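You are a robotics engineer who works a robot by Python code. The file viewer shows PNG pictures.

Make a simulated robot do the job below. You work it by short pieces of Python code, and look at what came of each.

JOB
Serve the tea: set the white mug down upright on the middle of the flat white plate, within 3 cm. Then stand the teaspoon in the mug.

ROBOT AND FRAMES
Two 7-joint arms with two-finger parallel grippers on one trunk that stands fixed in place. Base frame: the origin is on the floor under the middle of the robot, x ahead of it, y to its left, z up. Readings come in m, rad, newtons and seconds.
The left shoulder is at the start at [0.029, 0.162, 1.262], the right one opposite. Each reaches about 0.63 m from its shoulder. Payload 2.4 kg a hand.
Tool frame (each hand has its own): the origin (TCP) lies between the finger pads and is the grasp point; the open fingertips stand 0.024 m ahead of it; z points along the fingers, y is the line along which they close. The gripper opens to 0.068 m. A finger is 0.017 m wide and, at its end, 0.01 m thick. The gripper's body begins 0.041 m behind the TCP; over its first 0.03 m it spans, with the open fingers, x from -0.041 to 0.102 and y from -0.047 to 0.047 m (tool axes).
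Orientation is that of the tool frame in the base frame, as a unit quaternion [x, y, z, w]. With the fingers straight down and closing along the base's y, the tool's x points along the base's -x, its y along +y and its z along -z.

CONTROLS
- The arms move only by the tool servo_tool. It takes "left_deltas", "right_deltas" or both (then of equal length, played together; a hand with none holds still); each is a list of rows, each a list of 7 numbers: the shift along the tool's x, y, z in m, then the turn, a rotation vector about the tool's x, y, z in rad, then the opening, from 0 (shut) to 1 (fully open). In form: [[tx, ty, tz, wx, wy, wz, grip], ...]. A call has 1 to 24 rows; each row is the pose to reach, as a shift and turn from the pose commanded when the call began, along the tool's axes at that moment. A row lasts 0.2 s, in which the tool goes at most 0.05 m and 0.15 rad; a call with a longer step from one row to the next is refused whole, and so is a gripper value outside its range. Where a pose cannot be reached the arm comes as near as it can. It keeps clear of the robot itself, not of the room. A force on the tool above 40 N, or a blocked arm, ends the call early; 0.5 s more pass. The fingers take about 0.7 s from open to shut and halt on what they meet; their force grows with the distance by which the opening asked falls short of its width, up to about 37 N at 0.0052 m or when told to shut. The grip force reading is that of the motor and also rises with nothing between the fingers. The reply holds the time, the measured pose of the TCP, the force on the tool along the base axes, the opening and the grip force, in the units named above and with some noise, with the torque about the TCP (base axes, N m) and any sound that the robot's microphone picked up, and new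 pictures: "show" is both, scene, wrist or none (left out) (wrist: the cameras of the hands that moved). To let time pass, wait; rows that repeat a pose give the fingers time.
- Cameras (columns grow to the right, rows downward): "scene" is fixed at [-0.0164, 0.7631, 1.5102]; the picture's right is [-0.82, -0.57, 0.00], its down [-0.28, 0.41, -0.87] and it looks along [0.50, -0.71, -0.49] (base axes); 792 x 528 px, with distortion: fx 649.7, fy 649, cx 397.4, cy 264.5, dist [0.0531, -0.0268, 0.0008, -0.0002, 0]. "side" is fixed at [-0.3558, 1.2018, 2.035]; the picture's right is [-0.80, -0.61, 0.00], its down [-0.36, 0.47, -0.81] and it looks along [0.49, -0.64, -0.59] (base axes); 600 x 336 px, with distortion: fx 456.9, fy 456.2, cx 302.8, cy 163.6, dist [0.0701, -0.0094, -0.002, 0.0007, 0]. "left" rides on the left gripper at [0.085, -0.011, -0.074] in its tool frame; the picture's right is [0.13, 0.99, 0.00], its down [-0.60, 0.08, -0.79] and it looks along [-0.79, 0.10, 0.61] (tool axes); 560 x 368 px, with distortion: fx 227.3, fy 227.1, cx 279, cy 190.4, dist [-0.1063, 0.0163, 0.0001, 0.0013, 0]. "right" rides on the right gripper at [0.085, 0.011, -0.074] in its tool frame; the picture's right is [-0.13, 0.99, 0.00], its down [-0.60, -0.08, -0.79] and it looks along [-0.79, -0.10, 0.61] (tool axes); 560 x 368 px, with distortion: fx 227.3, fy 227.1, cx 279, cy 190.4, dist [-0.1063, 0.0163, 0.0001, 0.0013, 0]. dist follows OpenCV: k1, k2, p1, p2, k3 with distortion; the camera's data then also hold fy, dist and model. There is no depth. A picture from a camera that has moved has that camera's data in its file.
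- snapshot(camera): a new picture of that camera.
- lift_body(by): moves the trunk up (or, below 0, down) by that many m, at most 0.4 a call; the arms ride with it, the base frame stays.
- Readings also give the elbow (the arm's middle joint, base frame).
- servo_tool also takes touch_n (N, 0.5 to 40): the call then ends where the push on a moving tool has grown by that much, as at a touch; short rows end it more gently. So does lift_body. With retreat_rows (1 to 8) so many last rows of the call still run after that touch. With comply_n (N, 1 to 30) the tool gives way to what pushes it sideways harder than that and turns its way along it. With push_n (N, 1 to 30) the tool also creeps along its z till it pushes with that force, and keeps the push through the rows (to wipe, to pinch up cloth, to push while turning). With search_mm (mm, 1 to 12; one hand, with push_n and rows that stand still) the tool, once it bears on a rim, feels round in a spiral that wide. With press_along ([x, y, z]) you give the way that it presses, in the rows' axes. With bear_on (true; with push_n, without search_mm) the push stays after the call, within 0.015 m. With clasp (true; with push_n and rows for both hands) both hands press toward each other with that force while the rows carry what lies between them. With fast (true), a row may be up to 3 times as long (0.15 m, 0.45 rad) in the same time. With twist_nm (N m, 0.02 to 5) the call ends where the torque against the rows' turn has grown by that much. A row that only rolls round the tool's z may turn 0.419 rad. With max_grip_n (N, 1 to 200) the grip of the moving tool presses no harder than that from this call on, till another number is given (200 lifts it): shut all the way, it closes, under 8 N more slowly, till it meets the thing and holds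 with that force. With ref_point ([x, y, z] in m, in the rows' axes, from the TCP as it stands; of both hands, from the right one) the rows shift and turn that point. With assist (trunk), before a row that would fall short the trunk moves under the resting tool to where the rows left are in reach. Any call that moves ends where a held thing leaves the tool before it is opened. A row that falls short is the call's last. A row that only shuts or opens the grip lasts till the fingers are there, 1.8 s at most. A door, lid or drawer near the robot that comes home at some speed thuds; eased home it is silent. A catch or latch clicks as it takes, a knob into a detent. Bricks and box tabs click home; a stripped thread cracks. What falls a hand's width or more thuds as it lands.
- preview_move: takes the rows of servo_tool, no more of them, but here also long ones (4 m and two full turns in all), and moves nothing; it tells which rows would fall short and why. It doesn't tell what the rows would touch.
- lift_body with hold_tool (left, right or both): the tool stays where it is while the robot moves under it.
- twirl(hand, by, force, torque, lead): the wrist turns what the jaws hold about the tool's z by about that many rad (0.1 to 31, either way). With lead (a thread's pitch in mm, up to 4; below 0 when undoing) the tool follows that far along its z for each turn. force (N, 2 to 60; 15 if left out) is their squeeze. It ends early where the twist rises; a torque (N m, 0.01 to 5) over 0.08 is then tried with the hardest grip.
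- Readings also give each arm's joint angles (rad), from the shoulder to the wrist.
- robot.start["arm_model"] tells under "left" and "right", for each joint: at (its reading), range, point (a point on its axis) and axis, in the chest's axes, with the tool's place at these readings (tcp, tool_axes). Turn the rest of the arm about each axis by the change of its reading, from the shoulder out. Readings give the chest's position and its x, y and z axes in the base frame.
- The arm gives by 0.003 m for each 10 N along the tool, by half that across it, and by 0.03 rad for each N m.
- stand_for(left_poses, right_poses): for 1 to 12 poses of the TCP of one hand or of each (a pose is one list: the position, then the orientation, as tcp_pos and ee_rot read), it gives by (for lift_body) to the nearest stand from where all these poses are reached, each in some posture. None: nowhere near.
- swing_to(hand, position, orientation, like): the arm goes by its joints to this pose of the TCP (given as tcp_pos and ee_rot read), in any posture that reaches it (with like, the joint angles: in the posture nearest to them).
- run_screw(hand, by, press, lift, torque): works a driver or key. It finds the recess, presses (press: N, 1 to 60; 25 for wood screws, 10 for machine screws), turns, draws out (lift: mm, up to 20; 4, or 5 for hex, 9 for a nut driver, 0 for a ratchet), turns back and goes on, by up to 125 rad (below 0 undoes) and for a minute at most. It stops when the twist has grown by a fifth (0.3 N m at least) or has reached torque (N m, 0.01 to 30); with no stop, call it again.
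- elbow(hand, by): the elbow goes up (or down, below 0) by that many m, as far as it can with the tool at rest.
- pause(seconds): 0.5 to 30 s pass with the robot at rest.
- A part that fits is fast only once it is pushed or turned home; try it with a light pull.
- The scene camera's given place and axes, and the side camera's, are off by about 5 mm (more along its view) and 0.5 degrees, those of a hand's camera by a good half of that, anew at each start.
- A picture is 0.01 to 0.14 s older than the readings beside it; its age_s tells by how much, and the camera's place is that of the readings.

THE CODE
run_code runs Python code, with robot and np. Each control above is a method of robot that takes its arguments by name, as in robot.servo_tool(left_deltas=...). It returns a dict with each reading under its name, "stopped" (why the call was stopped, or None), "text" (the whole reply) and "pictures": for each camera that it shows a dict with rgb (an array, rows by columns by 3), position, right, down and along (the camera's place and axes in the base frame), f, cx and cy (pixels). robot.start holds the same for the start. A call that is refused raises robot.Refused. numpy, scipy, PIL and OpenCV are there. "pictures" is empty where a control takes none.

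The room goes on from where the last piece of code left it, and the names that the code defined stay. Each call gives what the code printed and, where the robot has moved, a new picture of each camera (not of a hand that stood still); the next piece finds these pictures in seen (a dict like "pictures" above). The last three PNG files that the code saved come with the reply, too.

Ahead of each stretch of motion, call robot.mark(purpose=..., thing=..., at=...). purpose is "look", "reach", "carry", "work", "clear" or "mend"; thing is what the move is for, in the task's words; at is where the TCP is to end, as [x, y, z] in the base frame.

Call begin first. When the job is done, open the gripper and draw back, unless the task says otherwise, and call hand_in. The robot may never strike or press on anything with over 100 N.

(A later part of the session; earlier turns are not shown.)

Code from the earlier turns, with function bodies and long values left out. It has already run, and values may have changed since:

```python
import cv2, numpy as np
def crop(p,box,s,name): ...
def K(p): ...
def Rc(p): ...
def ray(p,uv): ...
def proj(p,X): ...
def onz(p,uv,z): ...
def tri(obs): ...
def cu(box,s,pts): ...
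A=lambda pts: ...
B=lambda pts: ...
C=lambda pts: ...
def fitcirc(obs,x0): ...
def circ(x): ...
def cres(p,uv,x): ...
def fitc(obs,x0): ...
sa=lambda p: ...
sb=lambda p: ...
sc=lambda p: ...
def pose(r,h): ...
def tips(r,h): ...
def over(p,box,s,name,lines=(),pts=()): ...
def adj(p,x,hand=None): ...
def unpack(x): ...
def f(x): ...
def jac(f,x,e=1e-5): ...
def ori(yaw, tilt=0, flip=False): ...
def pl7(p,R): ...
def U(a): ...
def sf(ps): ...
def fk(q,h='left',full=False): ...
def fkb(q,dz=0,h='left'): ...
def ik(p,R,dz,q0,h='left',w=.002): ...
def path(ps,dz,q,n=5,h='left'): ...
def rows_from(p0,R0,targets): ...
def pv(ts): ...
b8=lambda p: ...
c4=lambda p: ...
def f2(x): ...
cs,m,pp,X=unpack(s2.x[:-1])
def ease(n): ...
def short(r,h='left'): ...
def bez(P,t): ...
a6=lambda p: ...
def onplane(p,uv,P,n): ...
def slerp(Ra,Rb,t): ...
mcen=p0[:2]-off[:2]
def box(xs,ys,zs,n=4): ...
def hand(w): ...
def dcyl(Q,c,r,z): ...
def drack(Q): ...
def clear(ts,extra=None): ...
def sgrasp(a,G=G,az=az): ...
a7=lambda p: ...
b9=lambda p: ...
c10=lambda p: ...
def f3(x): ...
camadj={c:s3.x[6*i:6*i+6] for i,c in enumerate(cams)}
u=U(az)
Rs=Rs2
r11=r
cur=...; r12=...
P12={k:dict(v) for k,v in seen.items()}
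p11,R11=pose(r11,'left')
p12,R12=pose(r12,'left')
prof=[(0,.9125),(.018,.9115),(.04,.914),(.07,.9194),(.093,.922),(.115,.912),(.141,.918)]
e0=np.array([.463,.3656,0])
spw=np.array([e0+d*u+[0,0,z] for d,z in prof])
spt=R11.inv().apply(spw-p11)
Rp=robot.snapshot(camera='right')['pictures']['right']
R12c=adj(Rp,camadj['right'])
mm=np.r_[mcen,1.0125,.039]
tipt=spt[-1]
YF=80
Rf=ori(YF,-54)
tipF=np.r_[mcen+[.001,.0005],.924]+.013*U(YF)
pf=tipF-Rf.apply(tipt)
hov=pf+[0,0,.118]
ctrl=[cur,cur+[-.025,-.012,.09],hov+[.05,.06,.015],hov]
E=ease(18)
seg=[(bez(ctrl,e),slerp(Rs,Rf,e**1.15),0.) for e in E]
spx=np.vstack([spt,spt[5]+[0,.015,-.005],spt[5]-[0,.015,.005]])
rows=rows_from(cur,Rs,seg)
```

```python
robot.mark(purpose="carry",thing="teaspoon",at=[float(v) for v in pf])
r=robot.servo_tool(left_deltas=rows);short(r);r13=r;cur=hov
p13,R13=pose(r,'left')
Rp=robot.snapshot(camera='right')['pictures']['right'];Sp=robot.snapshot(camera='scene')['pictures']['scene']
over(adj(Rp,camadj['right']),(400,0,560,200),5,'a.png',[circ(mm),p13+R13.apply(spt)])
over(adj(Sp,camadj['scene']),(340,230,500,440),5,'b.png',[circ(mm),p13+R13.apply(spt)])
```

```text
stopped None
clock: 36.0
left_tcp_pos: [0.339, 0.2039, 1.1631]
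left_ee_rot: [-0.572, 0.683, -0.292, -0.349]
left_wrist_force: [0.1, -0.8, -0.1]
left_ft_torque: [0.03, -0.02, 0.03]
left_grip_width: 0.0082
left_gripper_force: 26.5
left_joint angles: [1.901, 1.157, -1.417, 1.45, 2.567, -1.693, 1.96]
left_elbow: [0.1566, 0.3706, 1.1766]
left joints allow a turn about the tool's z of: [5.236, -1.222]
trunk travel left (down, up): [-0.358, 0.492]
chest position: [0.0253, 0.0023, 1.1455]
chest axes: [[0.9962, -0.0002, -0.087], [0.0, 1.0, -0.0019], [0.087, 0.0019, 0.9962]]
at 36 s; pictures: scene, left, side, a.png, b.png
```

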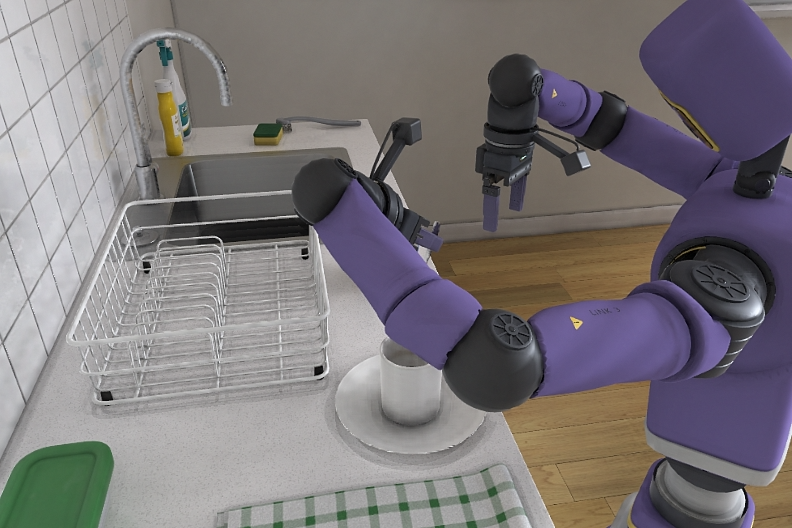

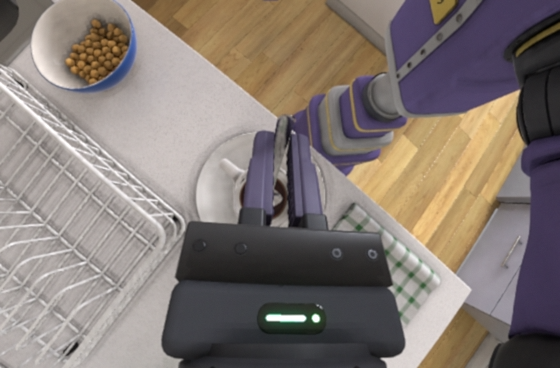

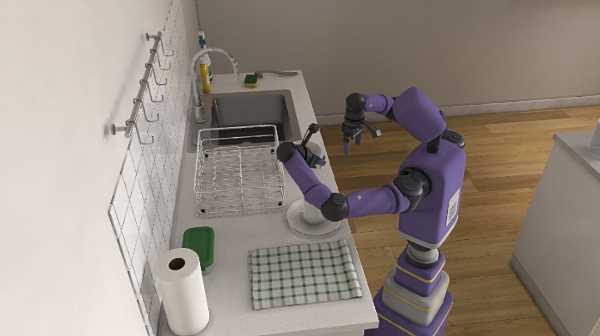

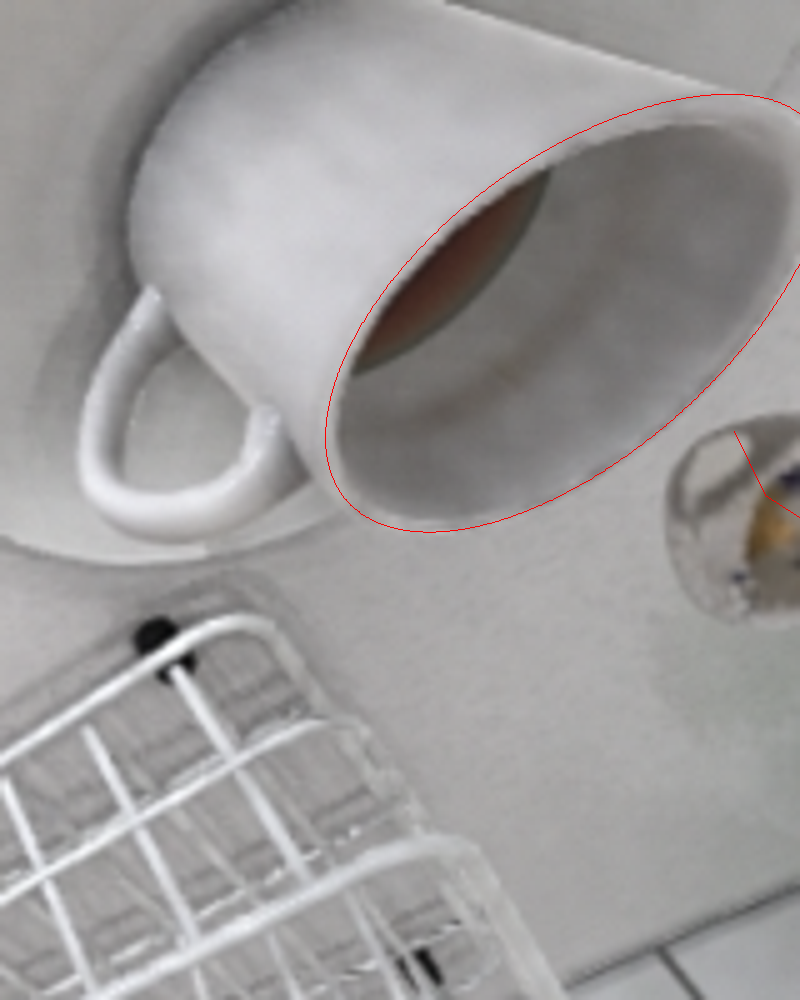

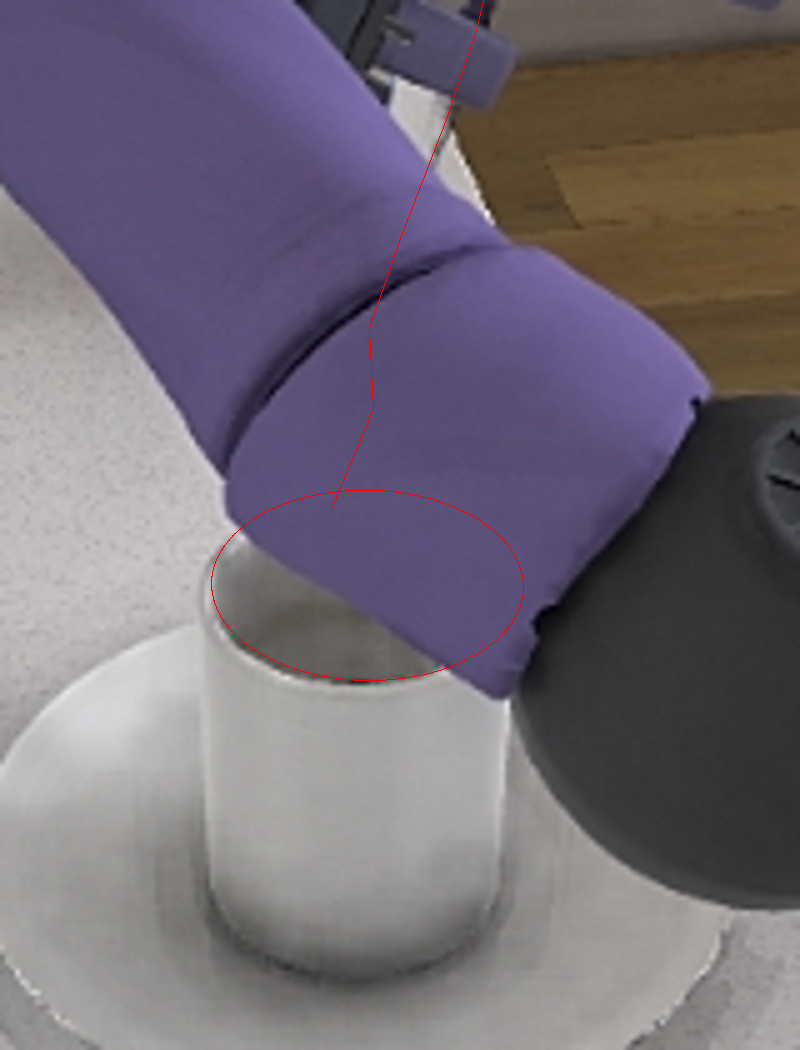

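```python
pf=pf+[.0015,.002,0]
mid=pf+[0,0,.014]
ts=[(cur+(mid-cur)*e,Rf,0.) for e in ease(9)]
r=robot.servo_tool(left_deltas=rows_from(cur,Rf,ts));cur=mid
print(r['stopped'],r['left_tcp_pos'],r['left_wrist_force'],r['left_grip_width'])
if r['stopped'] is None:
    ts=[(pf+[0,0,d],Rf,0.) for d in(.011,.008,.006,.004,.002,0,-.002,-.004,-.005)]
    r=robot.servo_tool(left_deltas=rows_from(cur,Rf,ts),touch_n=1.5)
short(r);r14=r
p14,R14=pose(r,'left');print(p14+R14.apply(spt))
Rp=robot.snapshot(camera='right')['pictures']['right']
over(adj(Rp,camadj['right']),(400,0,560,200),5,'a.png',[circ(mm),p14+R14.apply(spt)])
```

```text
None [0.341, 0.206, 1.058] [0.4, 0.2, -0.1] 0.0082
stopped stopped in row 9 (left hand): the force on the tool changed by as much as was asked; the commanded pose now lies on the row's line, as far along as the tool got
clock: 40.4
left_tcp_pos: [0.3424, 0.2051, 1.0425]
left_ee_rot: [-0.572, 0.683, -0.292, -0.349]
left_wrist_force: [-0.6, 0.1, -0.7]
left_ft_torque: [0.0, 0.02, 0.03]
left_grip_width: 0.0082
left_gripper_force: 26.6
left_joint angles: [1.583, 1.243, -1.484, 1.567, 2.482, -1.463, 1.67]
left_elbow: [0.1412, 0.3788, 1.1408]
left joints allow a turn about the tool's z of: [4.887, -1.396]
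trunk travel left (down, up): [-0.358, 0.491]
chest position: [0.0253, 0.0025, 1.1455]
chest axes: [[0.9962, -0.0002, -0.087], [0.0, 1.0, -0.0021], [0.087, 0.0021, 0.9962]]
stopped in row 9 (left hand): the force on the tool changed by as much as was asked; the commanded pose now lies on the row's line, as far along as the tool got
[[0.3375 0.1778 1.052 ]
 [0.3384 0.1829 1.0348]
 [0.3402 0.1927 1.015 ]
 [0.3429 0.2078 0.9887]
 [0.3447 0.218  0.9679]
 [0.3443 0.2161 0.9438]
 [0.3469 0.2305 0.9215]]
at 40 s; pictures: scene, left, side, a.png
```

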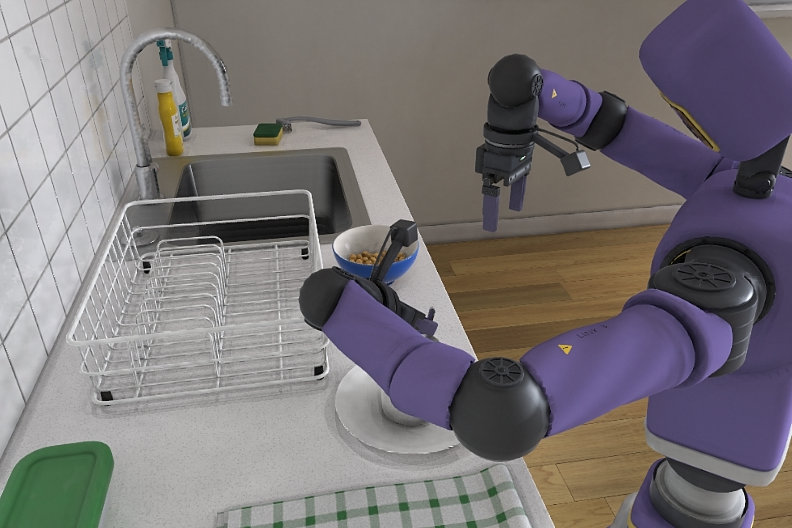

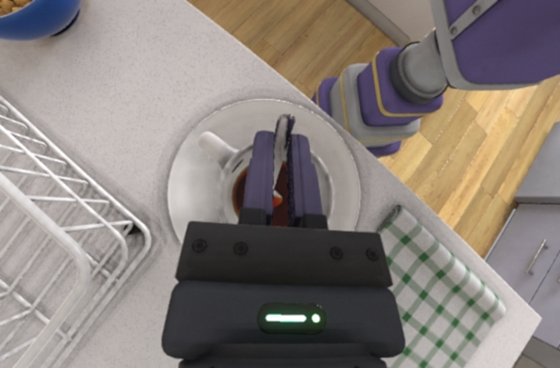

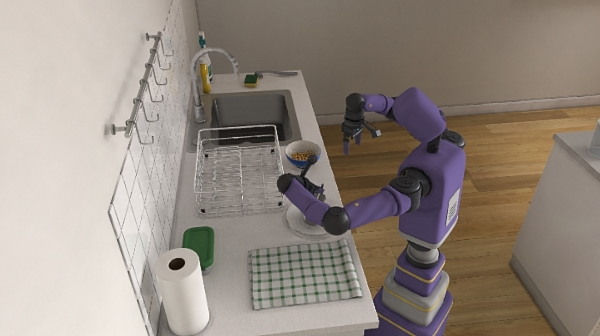

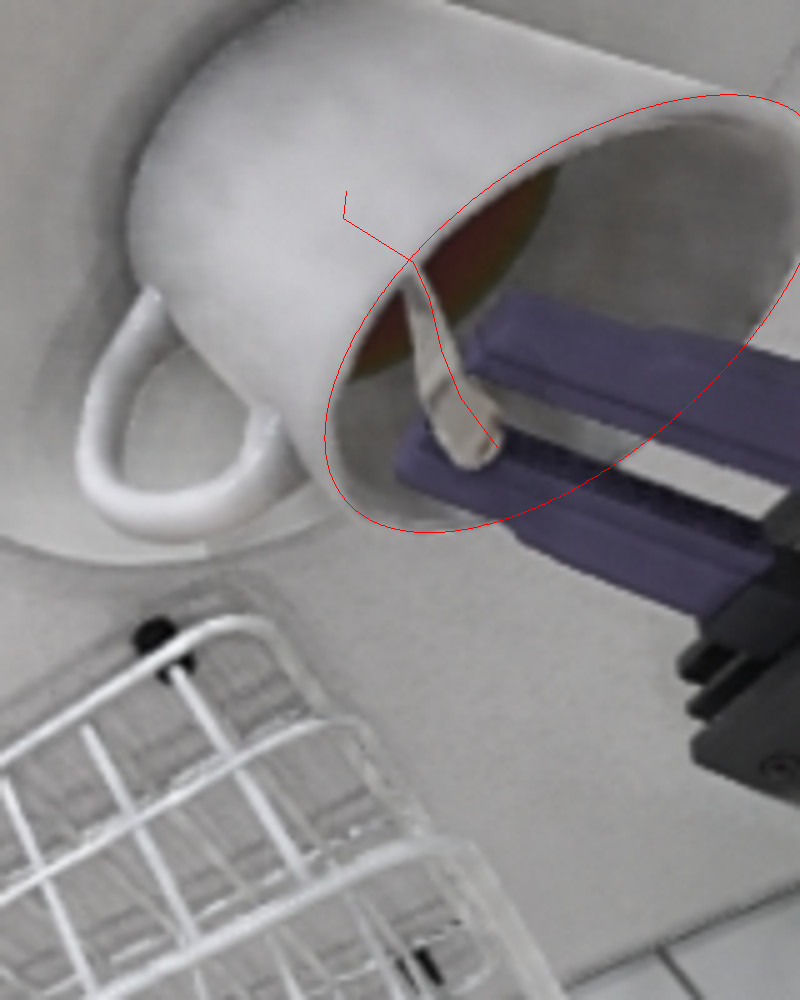

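```python
cur=np.r_[pf[:2],p14[2]]
zt=Rf.apply([0,0,1])
endp=cur-zt*.06+[0,0,.085]
robot.mark(purpose="clear",thing="teaspoon",at=[float(v) for v in endp])
ctrl=[cur,cur-zt*.035+[0,0,.01],endp]
ts=[(cur,Rf,.4)]+[(bez(ctrl,e),Rf,min(1,.4+.12*i)) for i,e in enumerate(ease(8))]
r=robot.servo_tool(left_deltas=rows_from(cur,Rf,ts),show='both');short(r);r15=r;cur=endp
Rp=robot.snapshot(camera='right')['pictures']['right'];Sp=robot.snapshot(camera='scene')['pictures']['scene']
over(adj(Rp,camadj['right']),(360,0,560,150),5,'a.png',[circ(mm),circ(pp)])
over(adj(Sp,camadj['scene']),(320,290,500,470),5,'b.png',[circ(mm),circ(pp)])
over(adj(r['pictures']['left'],camadj['left']),(190,60,370,220),5,'c.png',[circ(mm),circ(pp)])
```

```text
stopped None
clock: 42.9
left_tcp_pos: [0.3521, 0.2542, 1.1625]
left_ee_rot: [-0.572, 0.683, -0.292, -0.348]
left_wrist_force: [-0.2, 0.7, 0.7]
left_ft_torque: [-0.02, 0.01, 0.0]
left_grip_width: 0.0678
left_gripper_force: 0.0
left_joint angles: [1.855, 1.114, -1.333, 1.159, 2.501, -1.916, 1.84]
left_elbow: [0.1646, 0.3665, 1.1765]
left joints allow a turn about the tool's z of: [1.745, -1.222]
trunk travel left (down, up): [-0.358, 0.491]
chest position: [0.0254, 0.0024, 1.1456]
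chest axes: [[0.9962, -0.0002, -0.0871], [0.0, 1.0, -0.002], [0.0871, 0.002, 0.9962]]
at 43 s; pictures: scene, left, side, a.png, b.png, c.png
```

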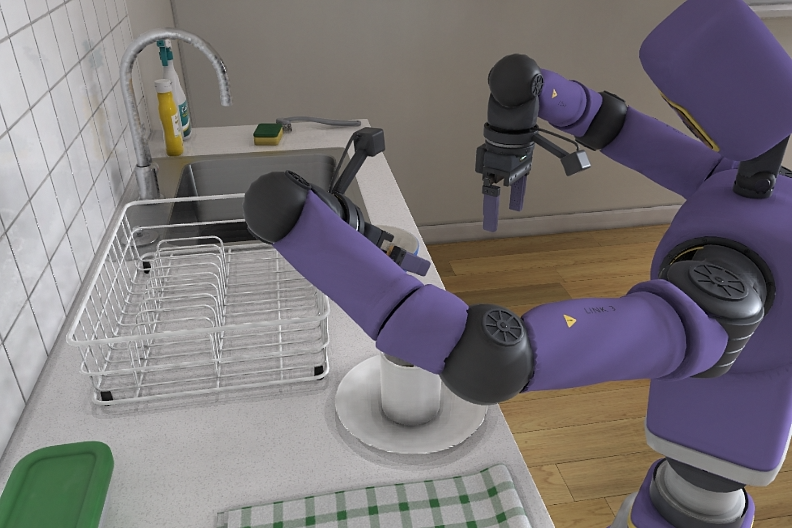

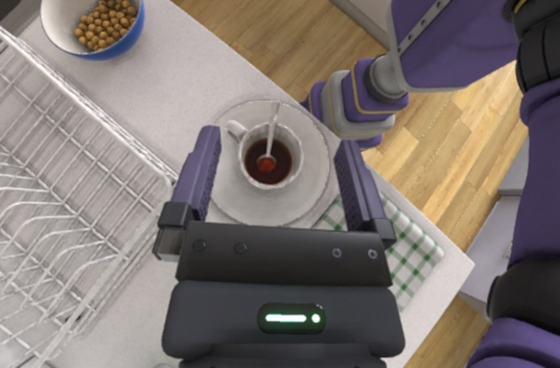

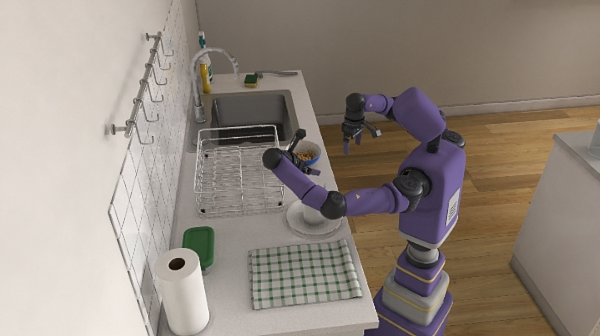

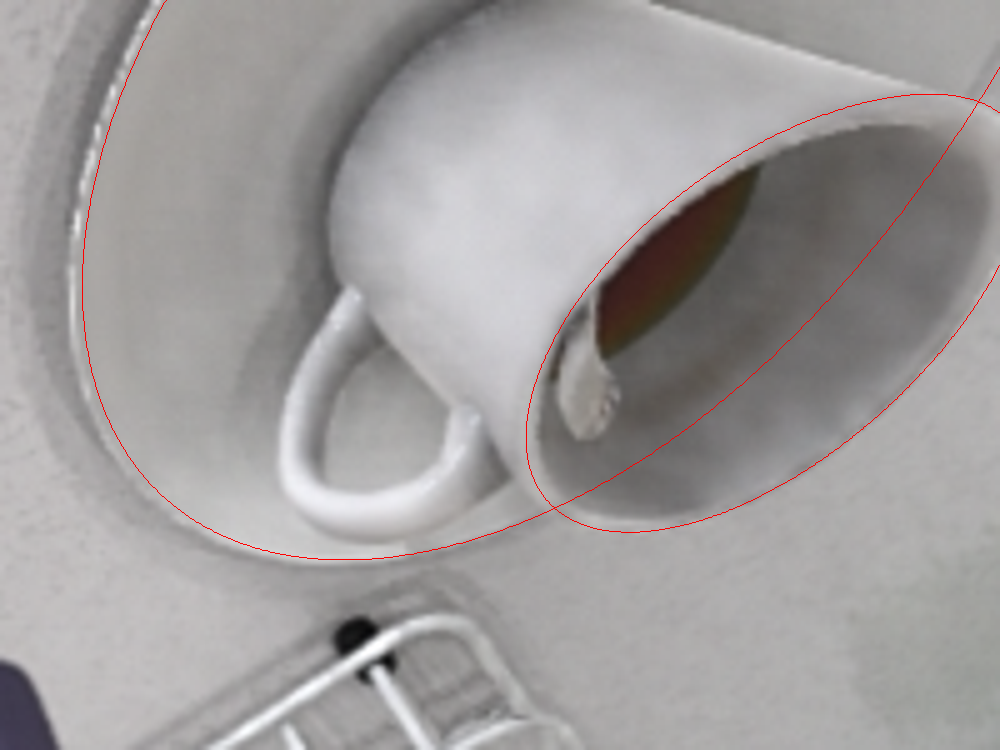

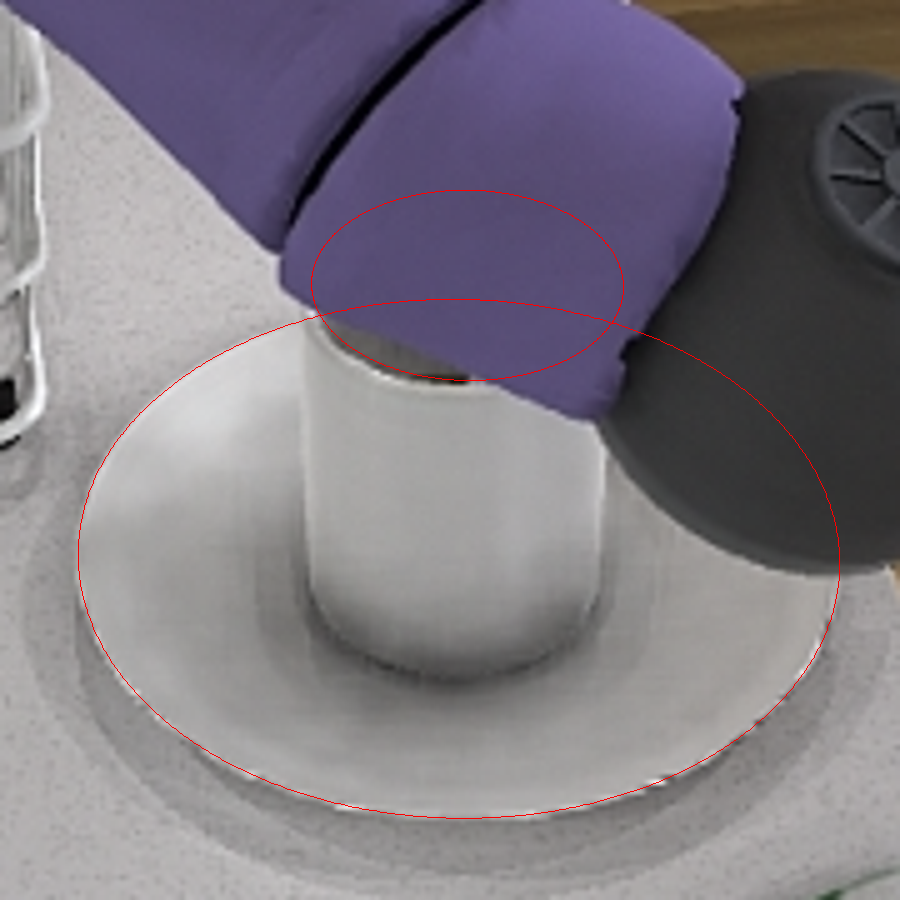

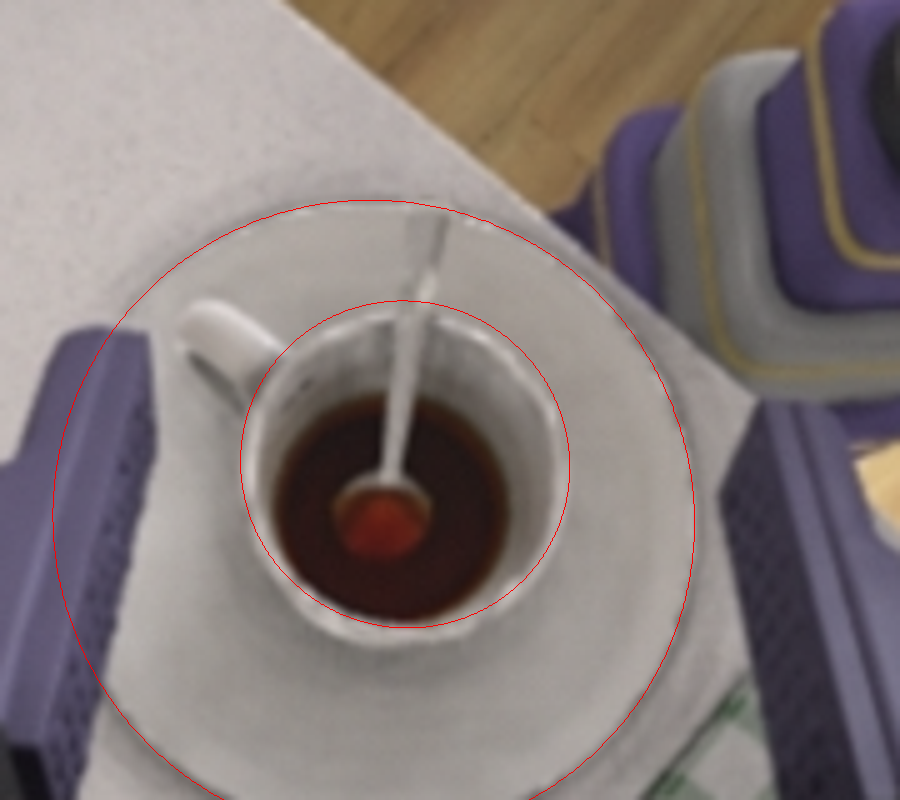

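Request:
hand_in()

```text
Handed in.
```

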